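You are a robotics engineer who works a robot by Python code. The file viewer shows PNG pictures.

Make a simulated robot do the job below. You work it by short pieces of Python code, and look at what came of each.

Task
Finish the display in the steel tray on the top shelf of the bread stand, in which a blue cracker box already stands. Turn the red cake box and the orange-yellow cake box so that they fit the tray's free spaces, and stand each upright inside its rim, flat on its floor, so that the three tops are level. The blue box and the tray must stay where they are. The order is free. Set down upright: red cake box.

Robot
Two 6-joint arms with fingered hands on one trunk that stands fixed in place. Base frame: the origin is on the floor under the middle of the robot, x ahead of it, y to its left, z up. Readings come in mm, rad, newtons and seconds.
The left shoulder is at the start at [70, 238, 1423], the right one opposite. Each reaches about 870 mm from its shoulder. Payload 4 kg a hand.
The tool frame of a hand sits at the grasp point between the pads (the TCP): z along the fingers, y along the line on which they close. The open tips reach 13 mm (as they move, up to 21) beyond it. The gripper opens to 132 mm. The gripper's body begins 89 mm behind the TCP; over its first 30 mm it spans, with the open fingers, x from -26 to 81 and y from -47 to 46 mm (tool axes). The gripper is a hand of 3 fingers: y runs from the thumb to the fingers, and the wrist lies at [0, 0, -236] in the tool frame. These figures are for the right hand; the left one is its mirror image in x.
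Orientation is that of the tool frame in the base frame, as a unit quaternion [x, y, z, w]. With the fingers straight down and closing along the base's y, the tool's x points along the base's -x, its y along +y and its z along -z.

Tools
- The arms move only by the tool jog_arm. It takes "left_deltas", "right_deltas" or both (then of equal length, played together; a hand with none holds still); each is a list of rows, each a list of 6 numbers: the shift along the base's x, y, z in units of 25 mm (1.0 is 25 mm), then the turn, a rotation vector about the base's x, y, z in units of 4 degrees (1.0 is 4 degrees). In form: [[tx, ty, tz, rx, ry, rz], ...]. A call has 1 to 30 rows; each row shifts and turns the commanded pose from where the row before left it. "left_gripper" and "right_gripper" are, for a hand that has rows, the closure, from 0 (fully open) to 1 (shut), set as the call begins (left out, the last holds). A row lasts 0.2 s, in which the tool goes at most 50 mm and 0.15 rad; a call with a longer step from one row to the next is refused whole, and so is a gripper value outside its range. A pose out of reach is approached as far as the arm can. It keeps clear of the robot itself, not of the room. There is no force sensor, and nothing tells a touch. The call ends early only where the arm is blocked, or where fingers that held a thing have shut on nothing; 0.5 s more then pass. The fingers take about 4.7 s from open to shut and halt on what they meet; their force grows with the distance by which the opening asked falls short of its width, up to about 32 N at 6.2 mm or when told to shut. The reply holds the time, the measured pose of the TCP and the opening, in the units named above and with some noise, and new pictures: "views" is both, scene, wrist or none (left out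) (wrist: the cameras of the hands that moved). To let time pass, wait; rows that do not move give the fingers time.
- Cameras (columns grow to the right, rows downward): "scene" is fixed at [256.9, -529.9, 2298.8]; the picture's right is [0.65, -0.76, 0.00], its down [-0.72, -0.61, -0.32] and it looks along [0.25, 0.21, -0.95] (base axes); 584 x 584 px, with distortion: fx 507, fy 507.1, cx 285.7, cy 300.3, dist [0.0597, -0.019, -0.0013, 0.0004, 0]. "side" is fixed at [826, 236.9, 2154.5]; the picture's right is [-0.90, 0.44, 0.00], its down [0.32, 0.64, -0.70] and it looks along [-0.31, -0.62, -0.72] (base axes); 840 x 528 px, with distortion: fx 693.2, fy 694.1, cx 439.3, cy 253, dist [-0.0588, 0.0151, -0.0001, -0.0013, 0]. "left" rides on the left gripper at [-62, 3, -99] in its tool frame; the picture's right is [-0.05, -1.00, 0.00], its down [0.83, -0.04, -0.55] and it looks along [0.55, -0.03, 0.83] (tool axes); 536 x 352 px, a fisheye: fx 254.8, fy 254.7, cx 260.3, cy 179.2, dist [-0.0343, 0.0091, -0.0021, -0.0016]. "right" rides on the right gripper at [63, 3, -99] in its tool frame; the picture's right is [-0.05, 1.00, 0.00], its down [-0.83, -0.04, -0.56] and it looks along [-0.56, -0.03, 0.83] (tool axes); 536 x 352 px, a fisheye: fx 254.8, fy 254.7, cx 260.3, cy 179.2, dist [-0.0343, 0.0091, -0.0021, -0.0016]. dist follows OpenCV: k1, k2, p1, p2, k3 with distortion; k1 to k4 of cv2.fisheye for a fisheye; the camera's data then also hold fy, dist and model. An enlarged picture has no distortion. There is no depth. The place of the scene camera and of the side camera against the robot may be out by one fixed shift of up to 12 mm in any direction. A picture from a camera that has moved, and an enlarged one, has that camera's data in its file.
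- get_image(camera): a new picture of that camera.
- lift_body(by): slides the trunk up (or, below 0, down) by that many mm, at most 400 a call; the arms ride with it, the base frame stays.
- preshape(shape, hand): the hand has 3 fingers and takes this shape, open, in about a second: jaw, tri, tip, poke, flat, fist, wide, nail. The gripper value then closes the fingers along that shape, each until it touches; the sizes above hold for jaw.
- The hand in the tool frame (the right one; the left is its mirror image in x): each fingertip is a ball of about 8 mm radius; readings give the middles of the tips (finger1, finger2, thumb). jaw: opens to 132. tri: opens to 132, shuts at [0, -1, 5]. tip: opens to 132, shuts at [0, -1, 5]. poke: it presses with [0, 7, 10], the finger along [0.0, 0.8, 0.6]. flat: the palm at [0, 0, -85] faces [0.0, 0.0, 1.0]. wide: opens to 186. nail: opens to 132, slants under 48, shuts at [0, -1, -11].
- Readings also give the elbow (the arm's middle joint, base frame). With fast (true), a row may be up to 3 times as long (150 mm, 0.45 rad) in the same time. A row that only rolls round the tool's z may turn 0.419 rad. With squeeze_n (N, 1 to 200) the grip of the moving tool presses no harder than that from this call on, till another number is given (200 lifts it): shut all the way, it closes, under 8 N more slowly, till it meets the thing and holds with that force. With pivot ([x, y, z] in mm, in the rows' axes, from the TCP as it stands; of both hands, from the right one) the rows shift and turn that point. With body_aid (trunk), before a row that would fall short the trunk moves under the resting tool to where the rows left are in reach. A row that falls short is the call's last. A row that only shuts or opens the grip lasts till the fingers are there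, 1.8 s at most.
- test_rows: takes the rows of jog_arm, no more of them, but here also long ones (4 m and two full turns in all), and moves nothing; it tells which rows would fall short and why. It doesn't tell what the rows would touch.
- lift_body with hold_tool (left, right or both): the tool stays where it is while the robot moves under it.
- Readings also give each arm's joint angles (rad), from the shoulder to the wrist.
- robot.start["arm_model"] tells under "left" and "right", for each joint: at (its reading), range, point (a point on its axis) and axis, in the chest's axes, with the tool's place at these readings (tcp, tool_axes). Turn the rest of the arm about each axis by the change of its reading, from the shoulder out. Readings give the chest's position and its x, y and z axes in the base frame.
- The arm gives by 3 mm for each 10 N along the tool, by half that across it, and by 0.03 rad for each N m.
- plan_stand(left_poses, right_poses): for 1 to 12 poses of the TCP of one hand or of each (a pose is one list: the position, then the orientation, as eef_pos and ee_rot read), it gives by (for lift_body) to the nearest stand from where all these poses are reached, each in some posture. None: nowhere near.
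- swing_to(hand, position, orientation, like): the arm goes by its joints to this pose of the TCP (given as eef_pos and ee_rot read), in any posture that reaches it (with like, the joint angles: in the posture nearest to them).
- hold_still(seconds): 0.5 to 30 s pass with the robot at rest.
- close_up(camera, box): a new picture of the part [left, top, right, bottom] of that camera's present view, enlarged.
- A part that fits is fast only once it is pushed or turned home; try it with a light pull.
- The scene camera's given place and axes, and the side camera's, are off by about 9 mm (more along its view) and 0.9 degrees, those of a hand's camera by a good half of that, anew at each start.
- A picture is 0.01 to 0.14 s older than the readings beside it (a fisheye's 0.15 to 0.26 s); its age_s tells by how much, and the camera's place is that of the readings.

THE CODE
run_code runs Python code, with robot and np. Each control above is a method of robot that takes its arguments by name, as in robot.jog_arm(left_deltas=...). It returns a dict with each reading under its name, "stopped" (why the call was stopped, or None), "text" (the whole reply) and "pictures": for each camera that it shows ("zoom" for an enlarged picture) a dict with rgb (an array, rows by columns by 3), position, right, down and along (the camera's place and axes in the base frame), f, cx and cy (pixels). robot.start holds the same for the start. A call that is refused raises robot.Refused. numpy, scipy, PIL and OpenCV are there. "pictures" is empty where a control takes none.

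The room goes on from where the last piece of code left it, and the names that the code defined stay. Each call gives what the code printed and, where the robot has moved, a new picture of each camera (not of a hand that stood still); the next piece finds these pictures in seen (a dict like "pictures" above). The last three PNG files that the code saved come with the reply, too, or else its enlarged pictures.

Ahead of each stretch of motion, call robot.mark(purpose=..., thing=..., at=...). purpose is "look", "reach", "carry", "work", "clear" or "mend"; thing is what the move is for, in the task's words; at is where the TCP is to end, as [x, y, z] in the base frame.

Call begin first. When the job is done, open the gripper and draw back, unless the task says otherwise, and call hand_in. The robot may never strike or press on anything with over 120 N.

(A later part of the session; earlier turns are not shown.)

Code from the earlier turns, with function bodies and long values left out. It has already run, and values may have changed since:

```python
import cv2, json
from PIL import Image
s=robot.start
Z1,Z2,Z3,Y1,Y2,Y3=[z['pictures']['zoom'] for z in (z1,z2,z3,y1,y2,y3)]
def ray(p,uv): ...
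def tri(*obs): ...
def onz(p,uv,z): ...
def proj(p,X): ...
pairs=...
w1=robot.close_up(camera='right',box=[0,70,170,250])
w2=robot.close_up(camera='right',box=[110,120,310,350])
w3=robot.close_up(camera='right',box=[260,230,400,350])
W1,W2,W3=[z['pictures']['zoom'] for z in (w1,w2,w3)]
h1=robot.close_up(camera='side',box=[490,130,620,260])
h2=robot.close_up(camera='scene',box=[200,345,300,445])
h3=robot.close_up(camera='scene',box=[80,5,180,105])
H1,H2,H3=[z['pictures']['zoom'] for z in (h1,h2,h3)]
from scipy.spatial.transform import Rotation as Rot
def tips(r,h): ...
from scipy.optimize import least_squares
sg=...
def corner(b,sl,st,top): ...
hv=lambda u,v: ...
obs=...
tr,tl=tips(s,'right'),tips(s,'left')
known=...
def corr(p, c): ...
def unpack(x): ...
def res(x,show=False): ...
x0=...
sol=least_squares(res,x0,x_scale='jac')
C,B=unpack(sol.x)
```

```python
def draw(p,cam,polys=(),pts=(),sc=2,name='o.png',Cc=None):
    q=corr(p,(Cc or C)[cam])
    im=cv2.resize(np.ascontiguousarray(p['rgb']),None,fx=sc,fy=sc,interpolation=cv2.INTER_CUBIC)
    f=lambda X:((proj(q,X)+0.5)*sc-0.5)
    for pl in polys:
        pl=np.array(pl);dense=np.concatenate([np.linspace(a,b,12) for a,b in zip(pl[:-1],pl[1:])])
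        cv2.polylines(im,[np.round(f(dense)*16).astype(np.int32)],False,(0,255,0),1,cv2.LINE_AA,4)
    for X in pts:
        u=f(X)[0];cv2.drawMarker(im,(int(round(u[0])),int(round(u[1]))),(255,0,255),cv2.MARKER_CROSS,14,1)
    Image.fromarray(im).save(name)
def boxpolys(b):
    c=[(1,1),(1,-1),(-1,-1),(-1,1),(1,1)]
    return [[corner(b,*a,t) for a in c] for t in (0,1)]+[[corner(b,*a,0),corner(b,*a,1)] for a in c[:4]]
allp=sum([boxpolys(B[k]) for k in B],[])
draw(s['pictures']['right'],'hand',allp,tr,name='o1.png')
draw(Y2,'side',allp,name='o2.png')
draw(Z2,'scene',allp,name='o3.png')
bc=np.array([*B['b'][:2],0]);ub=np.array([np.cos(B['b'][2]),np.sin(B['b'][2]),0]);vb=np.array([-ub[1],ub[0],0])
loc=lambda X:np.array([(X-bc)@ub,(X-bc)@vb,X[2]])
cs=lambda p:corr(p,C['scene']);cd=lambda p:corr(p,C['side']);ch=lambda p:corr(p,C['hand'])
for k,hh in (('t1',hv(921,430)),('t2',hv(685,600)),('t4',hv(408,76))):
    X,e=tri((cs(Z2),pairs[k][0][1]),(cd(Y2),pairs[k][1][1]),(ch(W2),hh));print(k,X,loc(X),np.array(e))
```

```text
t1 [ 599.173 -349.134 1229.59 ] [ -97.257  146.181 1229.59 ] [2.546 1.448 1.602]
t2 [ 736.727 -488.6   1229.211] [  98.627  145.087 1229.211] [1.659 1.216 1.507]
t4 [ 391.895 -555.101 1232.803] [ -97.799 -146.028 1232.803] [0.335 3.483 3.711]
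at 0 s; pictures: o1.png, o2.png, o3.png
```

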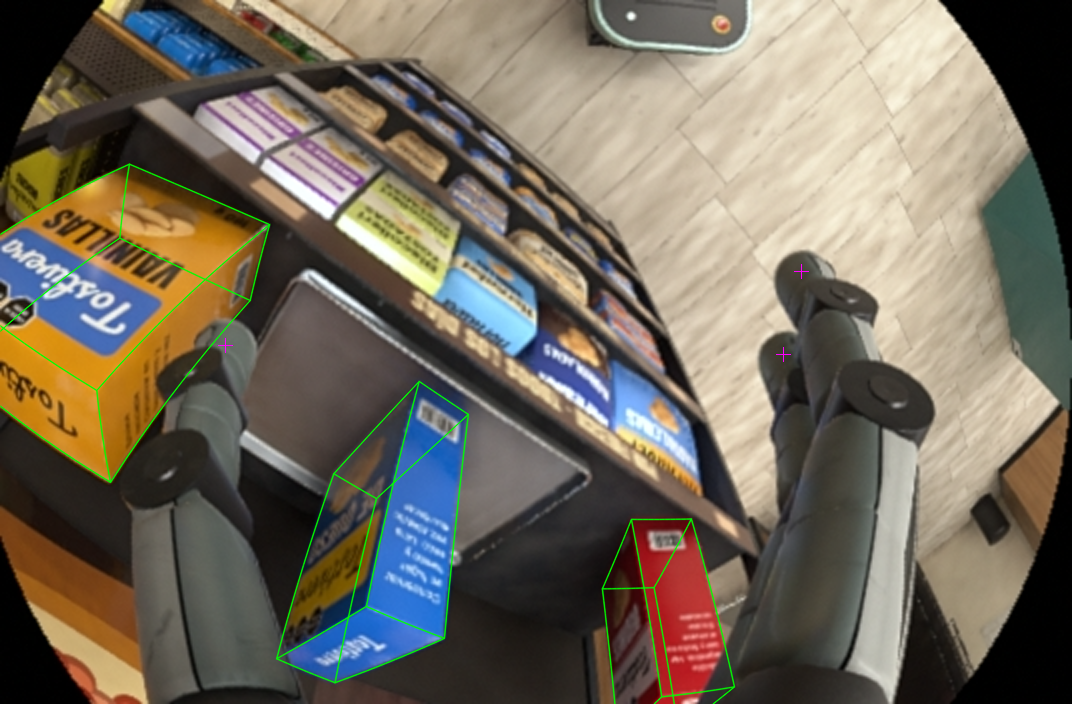

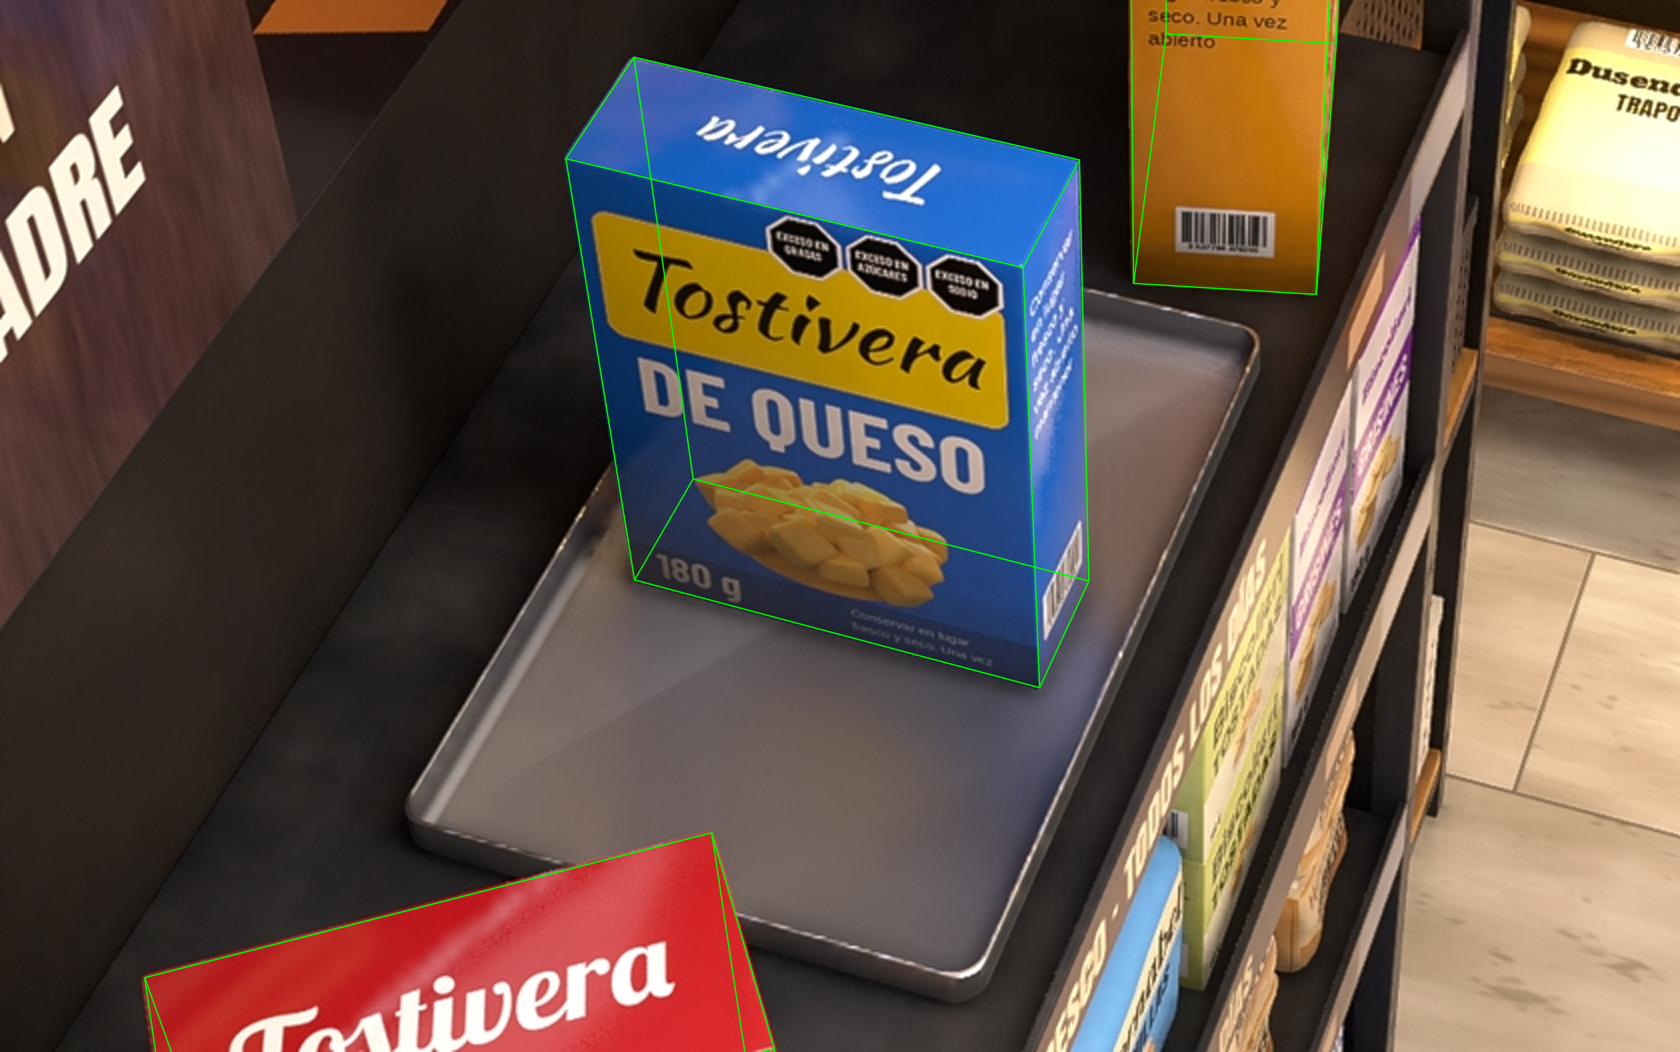

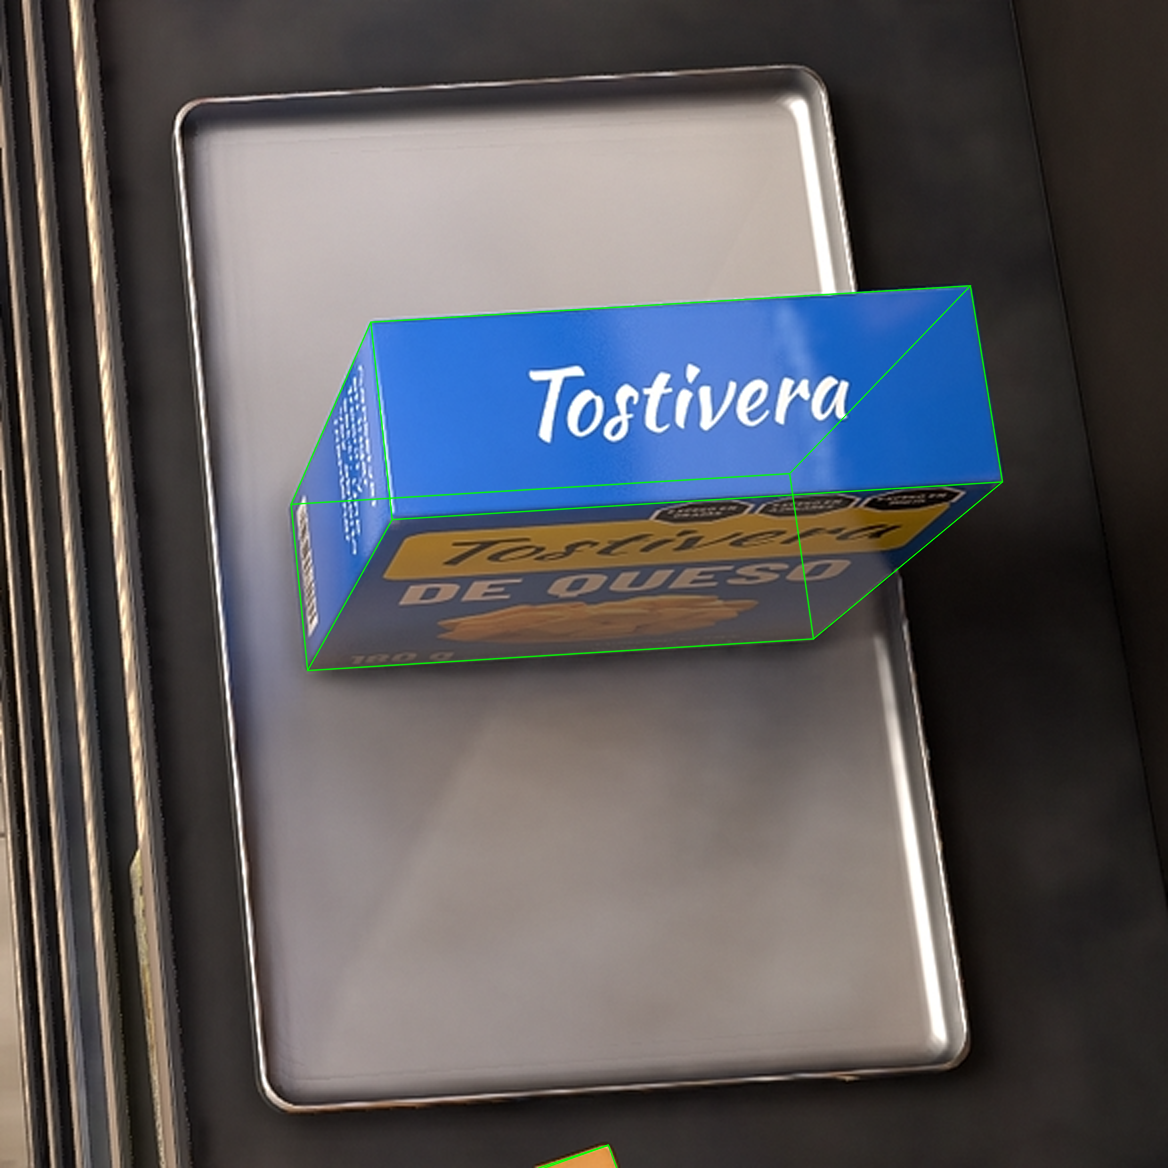

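```python
k1=robot.close_up(camera='side',box=[320,0,600,240]);k2=robot.close_up(camera='scene',box=[300,480,584,584])
K1,K2=[z['pictures']['zoom'] for z in (k1,k2)]
for z in (K1,K2): print({a:(b if a!='rgb' else b.shape) for a,b in z.items()})
for uv in [(250,42),(300,548),(96,150),(122,480),(420,100),(474,450)]: print(uv,loc(onz(cs(Z2),uv,1232)))
am=s['arm_model']['right']
def fk(q,chest=None):
    T=np.eye(4);pts=[]
    for i in range(7):
        a=np.array(am['axis'][i]);p=np.array(am['point'][i])
        pts.append(T[:3,:3]@p+T[:3,3])
        if np.linalg.norm(a)<0.5: continue
        R=Rot.from_rotvec(a/np.linalg.norm(a)*(q[i]-am['at'][i])).as_matrix()
        M=np.eye(4);M[:3,:3]=R;M[:3,3]=p-R@p;T=T@M
    cp=np.array(s['chest position'] if chest is None else chest);CA=np.array(s['chest axes']).T
    return cp+CA@(T[:3,:3]@am['tcp']+T[:3,3]),CA@T[:3,:3]@np.array(am['tool_axes']).T,[cp+CA@p for p in pts]
def ori(yaw,tilt):
    return Rot.from_euler('z',yaw,degrees=True)*Rot.from_euler('y',-tilt,degrees=True)*Rot.from_quat([0,1,0,0])
idx=[0,1,3,4,5,6];rng=np.array(am['range'])[idx]
def ik(p,R,q0,chest=None):
    def f(x):
        q=np.zeros(7);q[idx]=x;P_,R_,_=fk(q,chest)
        return np.r_[P_-p,200*(Rot.from_matrix(R_)*R.inv()).as_rotvec()]
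    so=least_squares(f,np.clip(np.array(q0)[idx],rng[:,0]+1e-4,rng[:,1]-1e-4),bounds=(rng[:,0],rng[:,1]))
    q=np.zeros(7);q[idx]=so.x;return q,np.linalg.norm(so.fun)
def simulate(way,q0,chest=None,n=10):
    q=np.array(q0)
    for a,b in zip(way[:-1],way[1:]):
        worst=0;dq=0
        for t in np.linspace(0,1,n+1)[1:]:
            w=np.array(a)*(1-t)+np.array(b)*t
            q2,e=ik(w[:3],ori(w[3],w[4]),q,chest);worst=max(worst,e);dq=max(dq,abs(q2-q).max());q=q2
        pts=fk(q,chest)[2]
        print(np.round(b),'q',np.round(q,2),'err %.1f dq %.2f'%(worst,dq),'elbow',np.round(pts[3]),'wrist',np.round(pts[5]))
    return q
pr=bc+92*vb;po=bc-92*vb;print(pr,po)
for tr_,to_ in ((25,0),(30,15)):
    way=[[325.9,-402.8,1442.3,0,0],[520,-330,1480,-4,tr_*.6],[730,-275,1450,-8.5,tr_],[762.4,-279.5,1385,-8.5,tr_],[762.4,-279.5,1425,-8.5,tr_],[*pr[:2],1425,-45,tr_],[*pr[:2],1388,-45,tr_],[*pr[:2],1470,-45,tr_],
     [347,-659,1470,-121.3,to_],[347,-659,1385,-121.3,to_],[347,-659,1425,-121.3,to_],[*po[:2],1425,-45,to_],[*po[:2],1388,-45,to_],[*po[:2],1470,-45,to_]]
    simulate(way,s['right_joint angles']);print()
```

```text
{'position': array([ 826. ,  236.9, 2154.5]), 'right': array([-0.896,  0.445,  0.   ]), 'down': array([ 0.319,  0.643, -0.696]), 'along': array([-0.31 , -0.623, -0.718]), 'f': 1502.4, 'cx': 373.8, 'cy': 553.8, 'age_s': 0.078, 'rgb': (526, 840, 3)}
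{'position': array([ 256.9, -529.9, 2298.8]), 'right': array([ 0.648, -0.762,  0.   ]), 'down': array([-0.721, -0.613, -0.324]), 'along': array([ 0.246,  0.21 , -0.946]), 'f': 1066.5, 'cx': -29.6, 'cy': -37.5, 'age_s': 0.096, 'rgb': (584, 584, 3)}
(250, 42) [   1.193  148.703 1232.   ]
(300, 548) [  -5.555 -150.545 1232.   ]
(96, 150) [ -98.58    86.352 1232.   ]
(122, 480) [-101.068 -107.323 1232.   ]
(420, 100) [  99.24   105.349 1232.   ]
(474, 450) [  99.517 -103.208 1232.   ]
[ 629.491 -456.257    0.   ] [ 499.213 -586.193    0.   ]
[ 520. -330. 1480.   -4.   15.] q [ 0.04  2.57  0.    1.77 -0.46  1.02  1.69] err 59.1 dq 0.09 elbow [  89. -412. 1693.] wrist [ 405. -393. 1678.]
[ 730. -275. 1450.   -8.   25.] q [-0.33  2.57  0.    1.64  0.09  0.44  1.15] err 151.7 dq 0.11 elbow [ 186. -412. 1669.] wrist [ 488. -417. 1575.]
[ 762. -280. 1385.   -8.   25.] q [-0.48  2.57  0.    1.59  0.32  0.36  0.89] err 156.6 dq 0.03 elbow [ 222. -412. 1648.] wrist [ 511. -424. 1519.]
[ 762. -280. 1425.   -8.   25.] q [-0.42  2.57  0.    1.58  0.26  0.41  0.96] err 161.9 dq 0.01 elbow [ 209. -412. 1656.] wrist [ 506. -427. 1548.]
[ 629. -456. 1425.  -45.   25.] q [-0.31  2.57  0.    1.5  -0.77  0.83  2.37] err 149.7 dq 0.20 elbow [ 181. -412. 1671.] wrist [ 492. -440. 1618.]
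[ 629. -456. 1388.  -45.   25.] q [-0.36  2.57  0.    1.53 -0.81  0.78  2.43] err 56.8 dq 0.01 elbow [ 194. -412. 1664.] wrist [ 500. -435. 1586.]
[ 629. -456. 1470.  -45.   25.] q [-0.25  2.57  0.    1.45 -0.71  0.89  2.3 ] err 67.9 dq 0.01 elbow [ 167. -412. 1677.] wrist [ 481. -448. 1654.]
[ 347. -659. 1470. -121.    0.] q [-0.19  2.22  0.    0.79 -0.93  1.93  3.  ] err 56.5 dq 0.14 elbow [ 137. -493. 1607.] wrist [ 363. -688. 1713.]
[ 347. -659. 1385. -121.    0.] q [-0.2   2.07  0.    0.9  -0.99  1.83  3.  ] err 45.4 dq 0.01 elbow [ 131. -518. 1569.] wrist [ 375. -711. 1627.]
[ 347. -659. 1425. -121.    0.] q [-0.19  2.14  0.    0.85 -0.96  1.88  3.  ] err 44.7 dq 0.01 elbow [ 133. -507. 1587.] wrist [ 370. -701. 1668.]
[ 499. -586. 1425.  -45.    0.] q [-0.52  2.45  0.    0.87 -0.59  1.62  1.93] err 23.6 dq 0.15 elbow [ 220. -442. 1622.] wrist [ 499. -586. 1661.]
[ 499. -586. 1388.  -45.    0.] q [-0.51  2.4   0.    0.99 -0.63  1.52  1.98] err 0.0 dq 0.01 elbow [ 212. -453. 1616.] wrist [ 499. -586. 1624.]
[ 499. -586. 1470.  -45.    0.] q [-0.58  2.5   0.    0.67 -0.53  1.76  1.86] err 0.0 dq 0.05 elbow [ 238. -428. 1622.] wrist [ 499. -586. 1706.]

[ 520. -330. 1480.   -4.   18.] q [ 0.06  2.57  0.    1.81 -0.49  0.98  1.71] err 54.2 dq 0.09 elbow [  84. -412. 1694.] wrist [ 399. -387. 1676.]
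[ 730. -275. 1450.   -8.   30.] q [-0.32  2.57  0.    1.67  0.12  0.35  1.09] err 144.0 dq 0.15 elbow [ 183. -412. 1670.] wrist [ 484. -410. 1569.]
[ 762. -280. 1385.   -8.   30.] q [-0.48  2.57  0.    1.63  0.43  0.29  0.76] err 149.2 dq 0.04 elbow [ 221. -412. 1649.] wrist [ 507. -418. 1513.]
[ 762. -280. 1425.   -8.   30.] q [-0.42  2.57  0.    1.61  0.34  0.33  0.86] err 154.2 dq 0.01 elbow [ 207. -412. 1657.] wrist [ 502. -421. 1542.]
[ 629. -456. 1425.  -45.   30.] q [-0.28  2.57  0.    1.58 -0.91  0.76  2.48] err 142.3 dq 0.25 elbow [ 174. -412. 1674.] wrist [ 484. -427. 1610.]
[ 629. -456. 1388.  -45.   30.] q [-0.33  2.57  0.    1.61 -0.97  0.72  2.56] err 54.3 dq 0.01 elbow [ 187. -412. 1668.] wrist [ 491. -421. 1578.]
[ 629. -456. 1470.  -45.   30.] q [-0.22  2.57  0.    1.53 -0.84  0.81  2.4 ] err 65.0 dq 0.02 elbow [ 158. -412. 1680.] wrist [ 473. -435. 1647.]
[ 347. -659. 1470. -121.   15.] q [-0.25  2.29  0.    0.86 -1.06  1.9   3.  ] err 54.8 dq 0.14 elbow [ 152. -478. 1621.] wrist [ 402. -651. 1712.]
[ 347. -659. 1385. -121.   15.] q [-0.3   2.16  0.    0.94 -1.08  1.81  3.  ] err 62.3 dq 0.01 elbow [ 153. -503. 1586.] wrist [ 414. -677. 1628.]
[ 347. -659. 1425. -121.   15.] q [-0.27  2.22  0.    0.91 -1.07  1.86  3.  ] err 61.5 dq 0.01 elbow [ 152. -492. 1603.] wrist [ 409. -665. 1669.]
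[ 499. -586. 1425.  -45.   15.] q [-0.22  2.36  0.    1.3  -0.91  1.33  2.19] err 41.5 dq 0.15 elbow [ 150. -463. 1639.] wrist [ 456. -543. 1653.]
[ 499. -586. 1388.  -45.   15.] q [-0.22  2.3   0.    1.38 -0.99  1.27  2.25] err 0.0 dq 0.01 elbow [ 146. -477. 1625.] wrist [ 456. -543. 1616.]
[ 499. -586. 1470.  -45.   15.] q [-0.24  2.43  0.    1.17 -0.82  1.41  2.11] err 0.0 dq 0.03 elbow [ 158. -445. 1653.] wrist [ 456. -543. 1698.]
at 0 s; pictures: 014_zoom.png, 015_zoom.png
```

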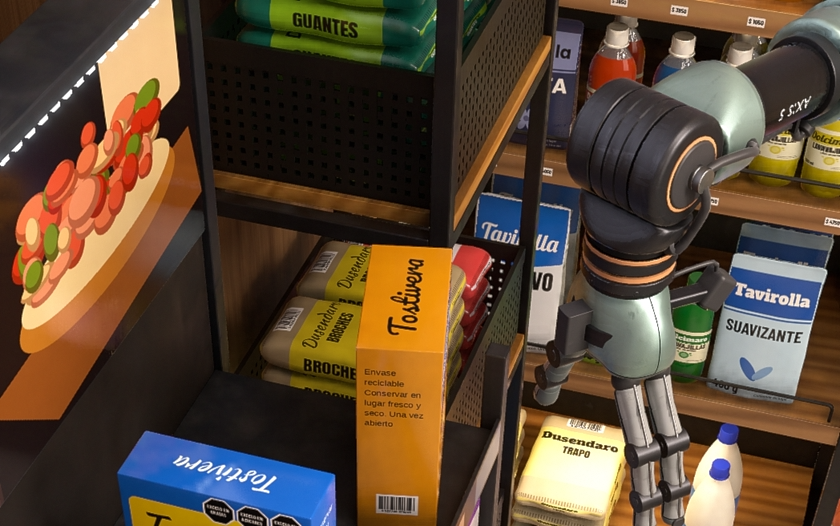

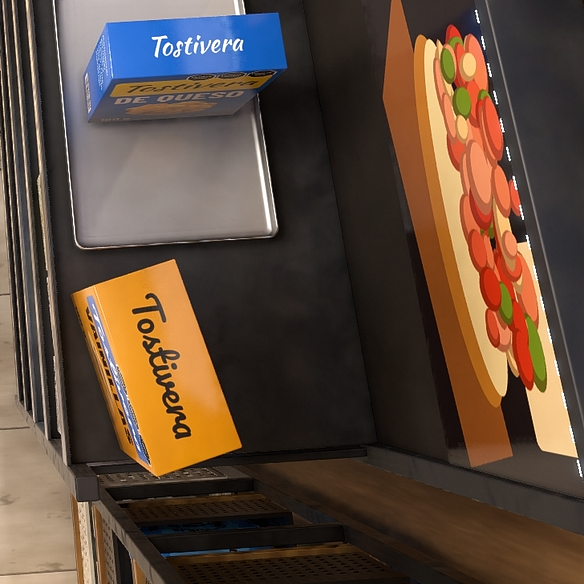

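```python
rs=np.random.RandomState(0)
def allik(p,R,chest=None,n=40):
    out=[]
    for i in range(n):
        q0=np.zeros(7);q0[idx]=rs.uniform(rng[:,0],rng[:,1])
        q,e=ik(np.array(p,float),R,q0,chest)
        if e<0.5 and not any(abs(q-o).max()<0.05 for o in out): out.append(q)
    return out
for nm,w in [('red25',[762.4,-279.5,1385,-8.5,25]),('red35',[762.4,-279.5,1385,-8.5,35]),('redP',[*pr[:2],1388,-45,30]),
             ('or',[347,-659,1385,-121.3,0]),('or30',[347,-659,1385,-121.3,30]),('or+',[347,-659,1385,58.7,0]),('orP',[*po[:2],1388,-45,0]),('orP30',[*po[:2],1388,-45,30]),('orP+',[*po[:2],1388,135,0])]:
    print(nm)
    for q in allik(w[:3],ori(w[3],w[4])):
        pts=fk(q)[2];print('   ',np.round(q,2),'elbow',np.round(pts[3]),np.round(loc(pts[3])),'wrist',np.round(pts[5]),np.round(loc(pts[5])))
SC,SD=s['pictures']['scene'],s['pictures']['side']
print('back wall',loc(onz(cs(K2),(375,443),1217.7)),loc(onz(cs(K2),(321,150),1217.7)),loc(onz(cd(K1),(215,371),1217.7)))
print('sign top',[ (loc(a),b) for a,b in [tri((cs(SC),(467,21)),(cd(SD),(49,291)))]])
print('post',[ (loc(a),b) for a,b in [tri((cs(Z3),(143,552)),(cd(Y3),(560,201)))]])
print('post2',loc(onz(cs(Z1),(81,139),1330)))
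print('rack frame',[ (loc(a),b) for a,b in [tri((cs(K2),(122,545)),(cd(K1),(440,215)))]])
t=robot.test_rows(right_deltas=[[(762.4-325.9)/25,(-279.5+402.8)/25,0,*(np.degrees((ori(-8.5,30)*ori(0,0).inv()).as_rotvec())/4)]]);print(t['text'])
```

```text
red25
    [ 1.52  0.05  0.    0.69 -0.04 -1.77 -1.49] elbow [ 392. -252. 1436.] [-312.   68. 1436.] wrist [ 664. -265. 1599.] [-112.  251. 1599.]
red35
    [ 1.32  0.05  0.    1.06 -0.05 -1.77 -1.49] elbow [ 388. -251. 1372.] [-315.   66. 1372.] wrist [ 628. -259. 1579.] [-140.  230. 1579.]
redP
or
    [ 0.34  1.79  0.    1.31 -1.45  1.96 -2.88] elbow [  76. -550. 1499.] [-325. -366. 1499.] wrist [ 347. -659. 1621.] [ -56. -251. 1621.]
    [ 0.34  1.79  0.    1.31  1.69 -1.96  0.27] elbow [  76. -550. 1499.] [-325. -366. 1499.] wrist [ 347. -659. 1621.] [ -56. -251. 1621.]
or30
    [ 0.05  2.01  0.    1.56  1.54 -1.88  0.45] elbow [  94. -528. 1560.] [-327. -337. 1560.] wrist [ 408. -558. 1590.] [ -84. -136. 1590.]
    [ 0.05  2.01  0.    1.56 -1.6   1.88 -2.69] elbow [  94. -528. 1560.] [-327. -337. 1560.] wrist [ 408. -558. 1590.] [ -84. -136. 1590.]
or+
    [ 0.34  1.79  0.    1.31  1.69 -1.96 -2.88] elbow [  76. -550. 1499.] [-325. -366. 1499.] wrist [ 347. -659. 1621.] [ -56. -251. 1621.]
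    [ 0.34  1.79  0.    1.31 -1.45  1.96  0.27] elbow [  76. -550. 1499.] [-325. -366. 1499.] wrist [ 347. -659. 1621.] [ -56. -251. 1621.]
orP
    [-0.51  2.4   0.    0.99  2.51 -1.52 -1.16] elbow [ 212. -453. 1616.] [-297. -201. 1616.] wrist [ 499. -586. 1624.] [   0.  -92. 1624.]
    [-0.51  2.4   0.    0.99 -0.63  1.52  1.98] elbow [ 212. -453. 1616.] [-297. -201. 1616.] wrist [ 499. -586. 1624.] [   0.  -92. 1624.]
orP30
    [ 0.01  2.13  0.    1.69 -1.45  1.2   2.55] elbow [  99. -509. 1593.] [-337. -321. 1593.] wrist [ 416. -503. 1593.] [-118.  -92. 1593.]
    [ 0.01  2.13  0.    1.69  1.7  -1.2  -0.59] elbow [  99. -509. 1593.] [-337. -321. 1593.] wrist [ 416. -503. 1593.] [-118.  -92. 1593.]
orP+
    [-0.5   2.4   0.    0.99 -0.63  1.52 -1.16] elbow [ 212. -453. 1616.] [-297. -202. 1616.] wrist [ 499. -586. 1624.] [  -0.  -92. 1624.]
    [-0.5   2.4   0.    0.99  2.51 -1.52  1.98] elbow [ 212. -453. 1616.] [-297. -202. 1616.] wrist [ 499. -586. 1624.] [  -0.  -92. 1624.]
back wall [ 163.05  -338.606 1217.7  ] [ 159.106  -66.37  1217.7  ] [ 164.718 -333.364 1217.7  ]
sign top [(array([ 120.444,  441.973, 1675.522]), [np.float64(0.6820560959540234), np.float64(0.6820560959538545)])]
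post [(array([-114.839, -348.8  , 1302.103]), [np.float64(0.194915320196112), np.float64(0.19491532019621147)])]
post2 [-116.795  415.522 1330.   ]
rack frame [(array([ -77.99 , -365.994, 1423.476]), [np.float64(26.892270857693266), np.float64(26.892270857693315)])]
right hand would fall short: row 1 (row 1: joint 2 at its end (1 is at the shoulder); short by 371.0 mm and 0.436 rad; another posture of the arm reaches the last pose; with body_aid the robot looks for a place from which the rows are in reach)
right fingertips at the last pose, as now bent (base frame): [[764.0, -204.0, 1432.0], [785.0, -207.0, 1444.0], [752.0, -353.0, 1439.0]]
at 0 s; pictures: scene, side
```

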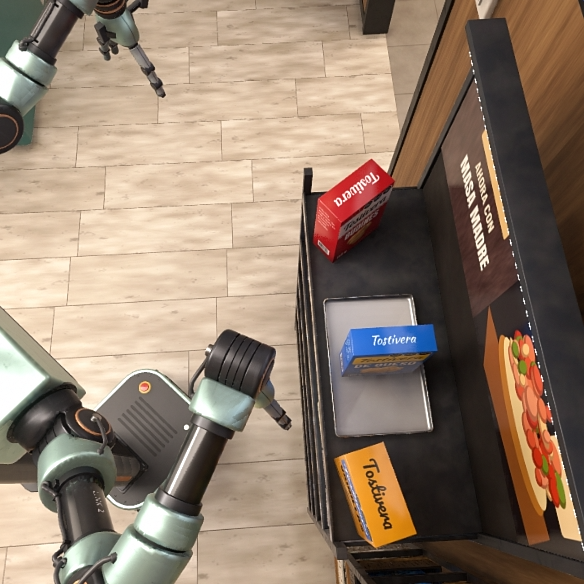

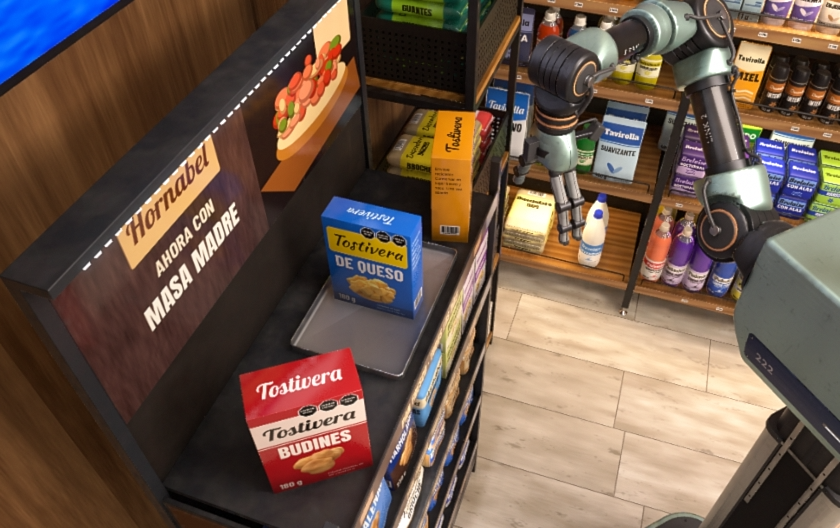

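```python
cp0=np.array(s['chest position'])
def ikfree(p,R,q0,chest=None):
    def f(x):
        q=np.zeros(7);q[idx]=x;P_,R_,_=fk(q,chest)
        return np.r_[P_-p,200*(Rot.from_matrix(R_)*R.inv()).as_rotvec()]
    so=least_squares(f,np.array(q0)[idx],method='lm');q=np.zeros(7);q[idx]=so.x;return q,np.linalg.norm(so.fun)
for lift in (0,65):
  for tilt in (15,20,25,30,40,50,60,70,80,90):
    q=np.array([1.5,0.05,0,0.8,0,-1.7,-1.5]);o=[]
    for w in ([762.4,-279.5,1380,-8.5],[762.4,-279.5,1415,-8.5],[*pr[:2],1415,-45],[*pr[:2],1384,-45]):
        q,e=ikfree(np.array(w[:3]),ori(w[3],tilt),q if q[3]>0.3 else [1.5,0.05,0,0.8,0,-1.7,-1.5],cp0+[0,0,lift]);o.append(str(np.round(q[idx],2))+('!' if e>1 else ''))
    print(lift,tilt,*o)
```

```text
0 15 [ 1.76  0.05  0.19 -0.03 -1.64 -1.48]! [ 1.81  0.05  0.19 -0.04 -1.67 -1.48]! [ 1.45  0.35  1.   -0.09 -2.22 -1.19] [ 1.36  0.36  1.08 -0.04 -2.21 -1.16]
0 20 [ 1.71  0.05  0.3  -0.04 -1.66 -1.48] [ 1.81  0.05  0.19 -0.05 -1.63 -1.48]! [ 1.38  0.34  1.13 -0.11 -2.21 -1.19] [ 1.29  0.36  1.21 -0.07 -2.2  -1.16]
0 25 [ 1.5   0.05  0.71 -0.04 -1.77 -1.49] [ 1.63  0.05  0.56 -0.05 -1.75 -1.49] [ 1.32  0.34  1.26 -0.14 -2.19 -1.2 ] [ 1.23  0.36  1.32 -0.09 -2.17 -1.17]
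0 30 [ 1.39  0.05  0.91 -0.04 -1.78 -1.49] [ 1.5   0.04  0.81 -0.05 -1.79 -1.49] [ 1.26  0.33  1.36 -0.17 -2.16 -1.21] [ 1.17  0.35  1.42 -0.13 -2.14 -1.17]
0 40 [ 1.22  0.04  1.2  -0.06 -1.73 -1.49] [ 1.32  0.04  1.14 -0.06 -1.76 -1.49] [ 1.14  0.32  1.55 -0.23 -2.08 -1.22] [ 1.05  0.33  1.6  -0.2  -2.06 -1.18]
0 50 [ 1.08  0.04  1.41 -0.08 -1.62 -1.49] [ 1.17  0.04  1.36 -0.08 -1.66 -1.49] [ 1.02  0.3   1.71 -0.31 -1.97 -1.22] [ 0.94  0.32  1.75 -0.28 -1.94 -1.18]
0 60 [ 0.95  0.03  1.56 -0.09 -1.47 -1.48] [ 1.04  0.03  1.52 -0.09 -1.52 -1.49] [ 0.9   0.28  1.83 -0.39 -1.83 -1.22] [ 0.82  0.29  1.86 -0.38 -1.79 -1.17]
0 70 [ 0.83  0.03  1.66 -0.12 -1.27 -1.47] [ 0.91  0.03  1.64 -0.11 -1.34 -1.48] [ 0.78  0.26  1.92 -0.48 -1.65 -1.19] [ 0.7   0.27  1.94 -0.48 -1.6  -1.14]
0 80 [ 0.72  0.03  1.72 -0.15 -1.04 -1.45] [ 0.79  0.03  1.71 -0.14 -1.12 -1.47] [ 0.66  0.25  1.98 -0.57 -1.45 -1.14] [ 0.58  0.25  1.98 -0.59 -1.4  -1.08]
0 90 [ 0.62  0.03  1.72 -0.19 -0.79 -1.42] [ 0.7   0.03  1.73 -0.17 -0.87 -1.44] [ 0.55  0.24  2.   -0.69 -1.23 -1.05] [ 0.47  0.24  1.99 -0.72 -1.18 -0.98]
65 15 [ 1.66  0.05  0.19 -0.03 -1.58 -1.48]! [ 1.72  0.05  0.19 -0.03 -1.62 -1.48]! [ 1.26  0.38  1.15  0.01 -2.19 -1.13] [ 1.17  0.39  1.2   0.05 -2.16 -1.1 ]
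65 20 [ 1.44  0.05  0.64 -0.03 -1.73 -1.48] [ 1.55  0.05  0.52 -0.03 -1.72 -1.48] [ 1.19  0.38  1.27 -0.02 -2.17 -1.13] [ 1.11  0.39  1.32  0.02 -2.14 -1.1 ]
65 25 [ 1.32  0.05  0.86 -0.03 -1.75 -1.48] [ 1.41  0.05  0.79 -0.04 -1.77 -1.48] [ 1.13  0.37  1.38 -0.05 -2.15 -1.13] [ 1.05  0.38  1.42 -0.01 -2.11 -1.09]
65 30 [ 1.23  0.05  1.03 -0.04 -1.73 -1.48] [ 1.31  0.05  0.98 -0.04 -1.77 -1.48] [ 1.08  0.36  1.47 -0.08 -2.11 -1.13] [ 0.99  0.38  1.51 -0.05 -2.07 -1.09]
65 40 [ 1.07  0.05  1.28 -0.05 -1.65 -1.48] [ 1.15  0.04  1.24 -0.06 -1.7  -1.48] [ 0.96  0.35  1.64 -0.17 -2.02 -1.13] [ 0.88  0.36  1.67 -0.14 -1.97 -1.09]
65 50 [ 0.93  0.04  1.46 -0.07 -1.52 -1.47] [ 1.01  0.04  1.43 -0.07 -1.58 -1.48] [ 0.84  0.33  1.78 -0.26 -1.89 -1.13] [ 0.76  0.33  1.8  -0.25 -1.84 -1.09]
65 60 [ 0.81  0.04  1.58 -0.1  -1.35 -1.47] [ 0.88  0.04  1.57 -0.09 -1.42 -1.48] [ 0.73  0.3   1.88 -0.37 -1.73 -1.12] [ 0.65  0.3   1.89 -0.36 -1.68 -1.07]
65 70 [ 0.69  0.03  1.66 -0.12 -1.14 -1.45] [ 0.76  0.03  1.67 -0.12 -1.21 -1.46] [ 0.61  0.27  1.95 -0.48 -1.55 -1.09] [ 0.53  0.27  1.95 -0.49 -1.49 -1.03]
65 80 [ 0.59  0.03  1.69 -0.16 -0.89 -1.42] [ 0.65  0.03  1.71 -0.15 -0.98 -1.44] [ 0.5   0.25  1.98 -0.61 -1.34 -1.02] [ 0.43  0.24  1.96 -0.64 -1.28 -0.96]
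65 90 [ 0.51  0.02  1.67 -0.23 -0.63 -1.36] [ 0.57  0.02  1.7  -0.21 -0.71 -1.39] [ 0.4   0.23  1.97 -0.77 -1.12 -0.9 ] [ 0.34  0.23  1.94 -0.81 -1.07 -0.82]
at 0 s; pictures: none, as the robot has not moved
```

```python
def onplane(p,uv,n,X):
    o,d=ray(p,uv);n=np.array(n,float);return o+d*((np.array(X)-o)@n)/(d@n)
R0=Rot.from_quat(s['right_ee_rot']);p0=np.array(s['right_eef_pos'])
for nm,uv,xt in (('PIP',(430,316),-23),('DIP',(438,399),-22),('base',(420,180),-12),('tPIP',(283,128),-12),('tDIP',(260,169),-11),('block',(295,38),-55)):
    X=onplane(cd(H1),uv,[1,0,0],p0+R0.apply([xt,0,0]));print(nm,R0.inv().apply(X-p0))
for lift in (0,60):
  for tilt in (0,-10,-20,-30,-40,-50):
    q=np.array([0.1,2.0,0,1.4,-1.4,1.9,0.3]);o=[]
    for w in ([347,-659,1450,58.7],[347,-659,1385,58.7],[347,-659,1420,58.7],[*po[:2],1420,135],[*po[:2],1388,135]):
        q,e=ikfree(np.array(w[:3]),ori(w[3],tilt),q,cp0+[0,0,lift]);o.append(str(np.round(q[idx],2))+('!' if e>1 else ''))
    print(lift,tilt,*o)
```

```text
PIP [-22.891  63.62  -54.551]
DIP [-21.954  74.354 -23.037]
base [-11.822  32.769 -89.228]
tPIP [-11.897 -53.148 -51.75 ]
tDIP [-10.957 -66.977 -21.505]
block [ -54.702    9.204 -148.777]
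0 0 [ 0.11  2.07  1.13 -1.15  1.88  0.15] [ 0.34  1.79  1.31 -1.45  1.96  0.27] [ 0.2   1.96  1.22 -1.27  1.89  0.21] [-0.52  2.44  0.89 -0.59  1.6  -1.2 ] [-0.5   2.4   0.99 -0.63  1.52 -1.16]
0 -10 [ 0.09  2.11  1.24 -1.26  1.86  0.21] [ 0.25  1.86  1.4  -1.5   1.92  0.32] [ 0.15  2.01  1.32 -1.35  1.87  0.26] [-0.31  2.38  1.19 -0.8   1.4  -1.04] [-0.3   2.34  1.26 -0.86  1.34 -0.99]
0 -20 [ 0.05  2.15  1.34 -1.35  1.85  0.27] [ 0.15  1.93  1.48 -1.55  1.89  0.38] [ 0.09  2.06  1.41 -1.43  1.86  0.33] [-0.14  2.31  1.43 -1.05  1.26 -0.85] [-0.14  2.25  1.49 -1.13  1.23 -0.79]
0 -30 [ 0.    2.19  1.43 -1.45  1.86  0.34] [ 0.05  2.01  1.56 -1.6   1.88  0.45] [ 0.02  2.11  1.49 -1.51  1.86  0.39] [ 0.01  2.21  1.63 -1.34  1.2  -0.65] [ 0.01  2.13  1.69 -1.45  1.2  -0.59]
0 -40 [-0.05  2.23  1.51 -1.54  1.87  0.4 ] [-0.05  2.08  1.62 -1.66  1.87  0.52] [-0.05  2.16  1.57 -1.59  1.87  0.46] [ 0.15  2.06  1.81 -1.67  1.24 -0.48] [ 0.17  1.93  1.86 -1.8   1.3  -0.44]
0 -50 [-0.12  2.26  1.58 -1.64  1.89  0.47] [-0.16  2.14  1.67 -1.72  1.88  0.6 ] [-0.14  2.21  1.63 -1.68  1.89  0.53] [ 0.33  1.76  1.97 -2.07  1.44 -0.43] [ 0.37  1.57  1.99 -2.22  1.57 -0.47]!
60 0 [ 0.32  1.82  1.29 -1.42  1.94  0.26] [ 0.45  1.57  1.31 -1.69  2.05  0.26]! [ 0.56  1.57  1.33 -1.71  2.12  0.27]! [ 1.27  0.77  1.06 -2.84  2.39 -1.31] [ 1.16  0.81  1.12 -2.72  2.35 -1.24]
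60 -10 [ 0.23  1.89  1.39 -1.47  1.91  0.31] [ 0.41  1.57  1.44 -1.8   2.08  0.33]! [ 0.65  1.46  1.45 -1.98  2.25  0.27] [ 1.11  0.85  1.32 -2.67  2.33 -1.18] [ 0.99  0.89  1.37 -2.56  2.27 -1.1 ]
60 -20 [ 0.14  1.95  1.47 -1.53  1.89  0.37] [ 0.37  1.57  1.56 -1.92  2.1   0.38]! [ 0.21  1.82  1.53 -1.66  1.94  0.41] [-0.14  2.19  1.54 -1.2   1.2  -0.75] [-0.16  2.13  1.59 -1.28  1.17 -0.69]
60 -30 [ 0.05  2.02  1.55 -1.59  1.87  0.44] [ 0.11  1.78  1.64 -1.8   1.95  0.51] [ 0.07  1.92  1.6  -1.68  1.9   0.48] [ 0.01  2.05  1.73 -1.54  1.21 -0.55] [ 0.    1.96  1.77 -1.65  1.22 -0.5 ]
60 -40 [-0.05  2.09  1.62 -1.65  1.87  0.52] [-0.08  1.94  1.69 -1.78  1.87  0.61] [-0.06  2.02  1.65 -1.71  1.87  0.56] [ 0.49  1.37  1.9  -2.22  1.74 -0.64] [ 0.26  1.57  1.92 -2.11  1.51 -0.48]!
60 -50 [-0.16  2.15  1.67 -1.71  1.88  0.59] [-0.24  2.06  1.72 -1.79  1.84  0.7 ] [-0.19  2.1   1.7  -1.75  1.87  0.64] [ 0.29  1.57  2.01 -2.25  1.54 -0.42]! [ 0.19  1.57  2.02 -2.3   1.49 -0.35]!
at 0 s; pictures: none, as the robot has not moved
```

```python
from scipy.interpolate import PchipInterpolator
cur=np.array([325.9,-402.8,1442.3,0,0.])
def plan(way,n,start=None):
    W=np.array([cur if start is None else start]+[list(w) for w in way],float)
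    d=np.diff(W,axis=0);L=np.r_[0,np.cumsum(np.sqrt((d[:,:3]**2).sum(1)+((3*d[:,3:])**2).sum(1))**0.75+1e-6)]
    f=PchipInterpolator(L/L[-1],W);t=np.linspace(0,1,n+1);t=0.25*t+0.75*(3*t**2-2*t**3)
    Q=f(t);rows=[]
    for a,b in zip(Q[:-1],Q[1:]):
        rv=(ori(*b[3:])*ori(*a[3:]).inv()).as_rotvec()
        rows.append([*((b[:3]-a[:3])/25),*(np.degrees(rv)/4)])
    rows=np.array(rows)
    assert np.linalg.norm(rows[:,:3],axis=1).max()<1.95 and np.radians(4*np.linalg.norm(rows[:,3:],axis=1).max())<0.147,(np.linalg.norm(rows[:,:3],axis=1).max(),np.radians(4*np.linalg.norm(rows[:,3:],axis=1).max()))
    return rows.tolist(),Q
def report(r):
    e=(Rot.from_quat(r['right_ee_rot'])*ori(*cur[3:]).inv()).as_rotvec()
    print('t',r['time_s'],'stopped',r['stopped'],'pos',r['right_eef_pos'],'err',np.array(r['right_eef_pos'])-cur[:3],'rot err deg',np.degrees(e),'\nwidth',r['right_width'],'tips',r['right_fingertips'],'\nq',r['right_joint angles'],'chest',r['chest position'])
def go(way,n,**kw):
    global cur,last
    rows,Q=plan(way,n);last=robot.jog_arm(right_deltas=rows,**kw);cur=Q[-1].copy();report(last);return last
yo=np.degrees(B['o'][2])+180
go_=np.array([*B['o'][:2],1390.]);zo=ori(yo,-20).apply([0,0,1])
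pre=go_-65*zo
way=[[345,-530,1470,yo*0.55,-11],[*pre,yo,-20]]
rows,Q=plan(way,14);t=robot.test_rows(right_deltas=rows);print(t['text'])
if 'fall short' not in t['text'] or 'no row' in t['text']:
    robot.mark(purpose='reach',thing='orange-yellow cake box',at=go_.tolist())
    r=go(way,14,right_gripper=0.2)
```

```text
every row is in reach
right fingertips at the last pose, as now bent (base frame): [[288.0, -612.0, 1451.0], [299.0, -592.0, 1443.0], [421.0, -679.0, 1448.0]]
t 4.0 stopped None pos [356.6, -638.9, 1452.9] err [-2.239  0.869  1.82 ] rot err deg [ 0.017 -0.073 -0.217] 
width 103.2 tips [[12.2, 61.8, 5.0], [-11.7, 61.2, 5.1], [0.3, -61.6, 3.8]] 
q [0.04, 2.199, 0.0, 1.384, -1.292, 1.84, 0.33] chest [4.7, -1.0, 1423.1]
at 4 s; pictures: scene, right, side
```

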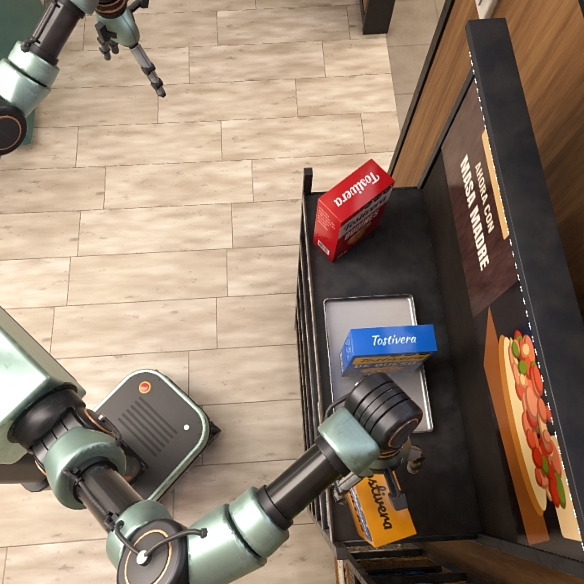

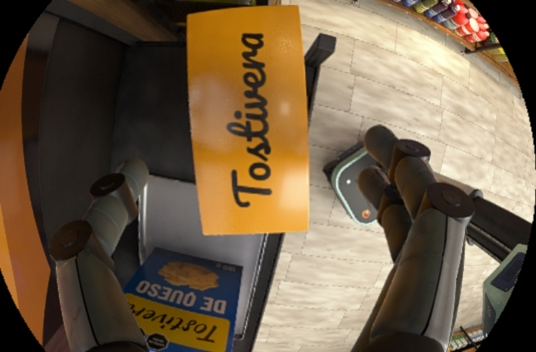

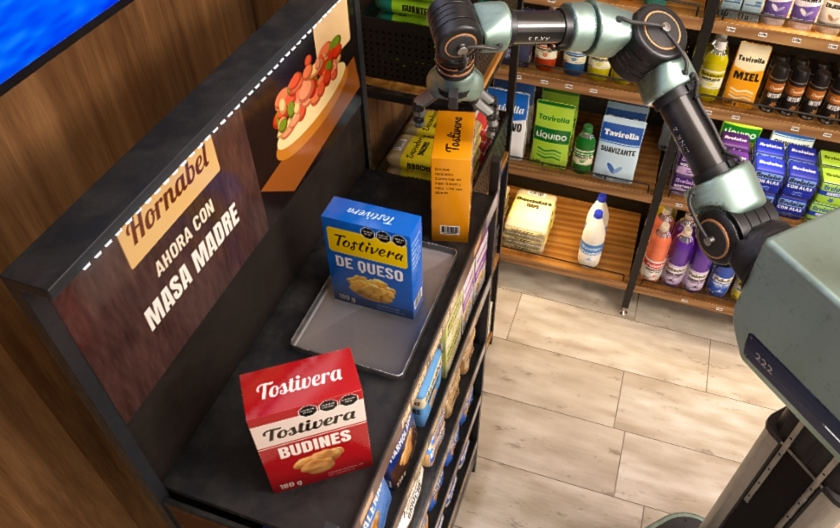

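```python
g=robot.get_image(camera='right');G1=g['pictures']['right'];print(g['text'][:600])
r1=last
draw(G1,'hand',allp,tips(last,'right'),sc=3,name='o1.png')
S1=robot.close_up(camera='side',box=[395,60,515,170])['pictures']['zoom']
draw(S1,'side',boxpolys(B['o']),tips(last,'right'),sc=1,name='o2.png')
S2=robot.close_up(camera='scene',box=[320,430,440,550])['pictures']['zoom']
draw(S2,'scene',boxpolys(B['o']),tips(last,'right'),sc=1,name='o3.png')
```

```text
taken
at 4 s; pictures: o1.png, o2.png, o3.png
```

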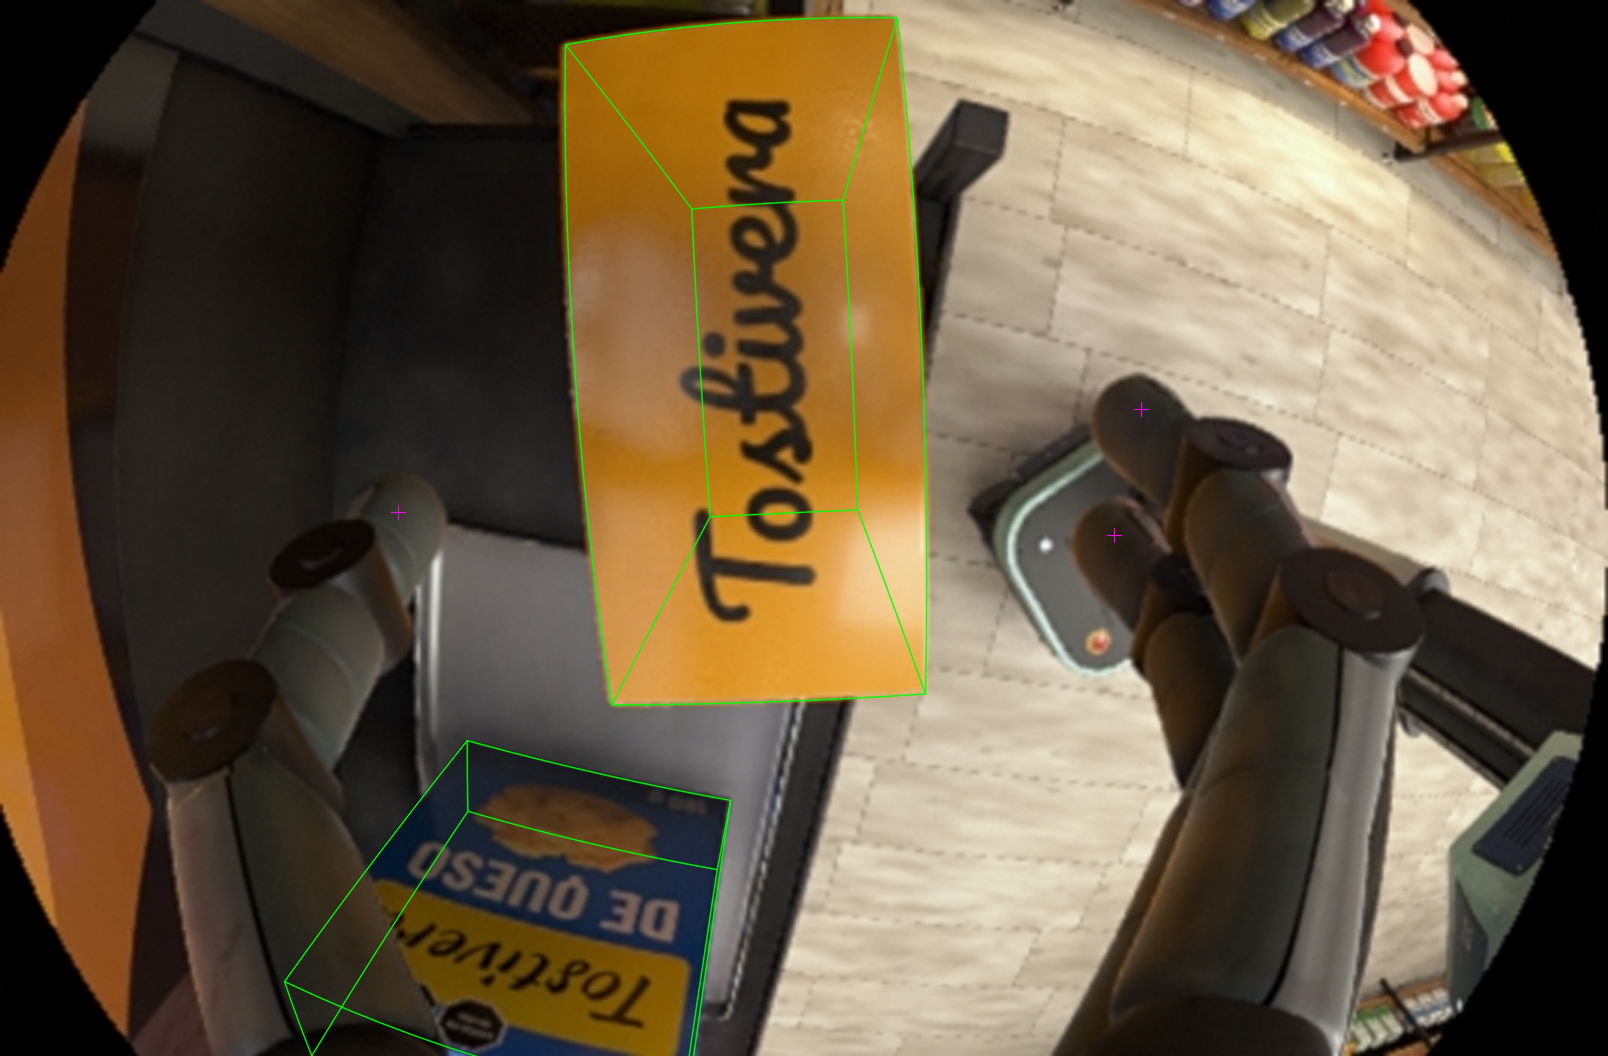

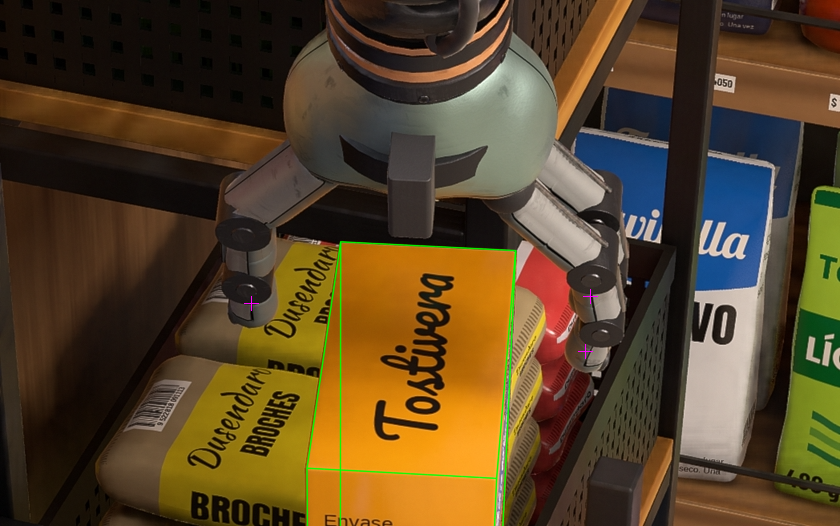

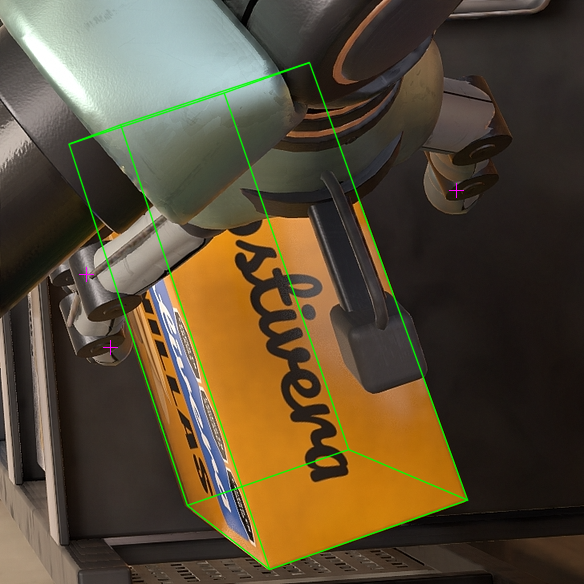

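```python
pc=s['pictures']['right'];Mc=np.stack([pc['right'],pc['down'],pc['along']],1)
Mt=R0.as_matrix().T@Mc;ct=R0.inv().apply(pc['position']-p0)
def tcpnow():
    p=robot.get_image(camera='right')['pictures']['right'];R=np.stack([p['right'],p['down'],p['along']],1)@Mt.T
    return p['position']-R@ct
m=np.mean([tcpnow() for i in range(3)],0);print(ct,m,m-cur[:3])
cur[:3]=m
r=go([[*go_,yo,-20]],7,right_gripper=0.3)
```

```text
[ 61.997   3.6   -98.576] [ 357.337 -639.342 1452.442] [-1.502  0.427  1.362]
t 5.9 stopped None pos [348.7, -658.5, 1390.0] err [1.423 0.258 0.   ] rot err deg [-0.245 -0.068 -0.137] 
width 90.8 tips [[12.1, 54.4, 4.1], [-11.2, 53.6, 5.0], [1.0, -54.6, 3.6]] 
q [0.155, 1.953, 0.0, 1.485, -1.534, 1.899, 0.387] chest [4.9, -1.0, 1423.1]
at 6 s; pictures: scene, right, side
```

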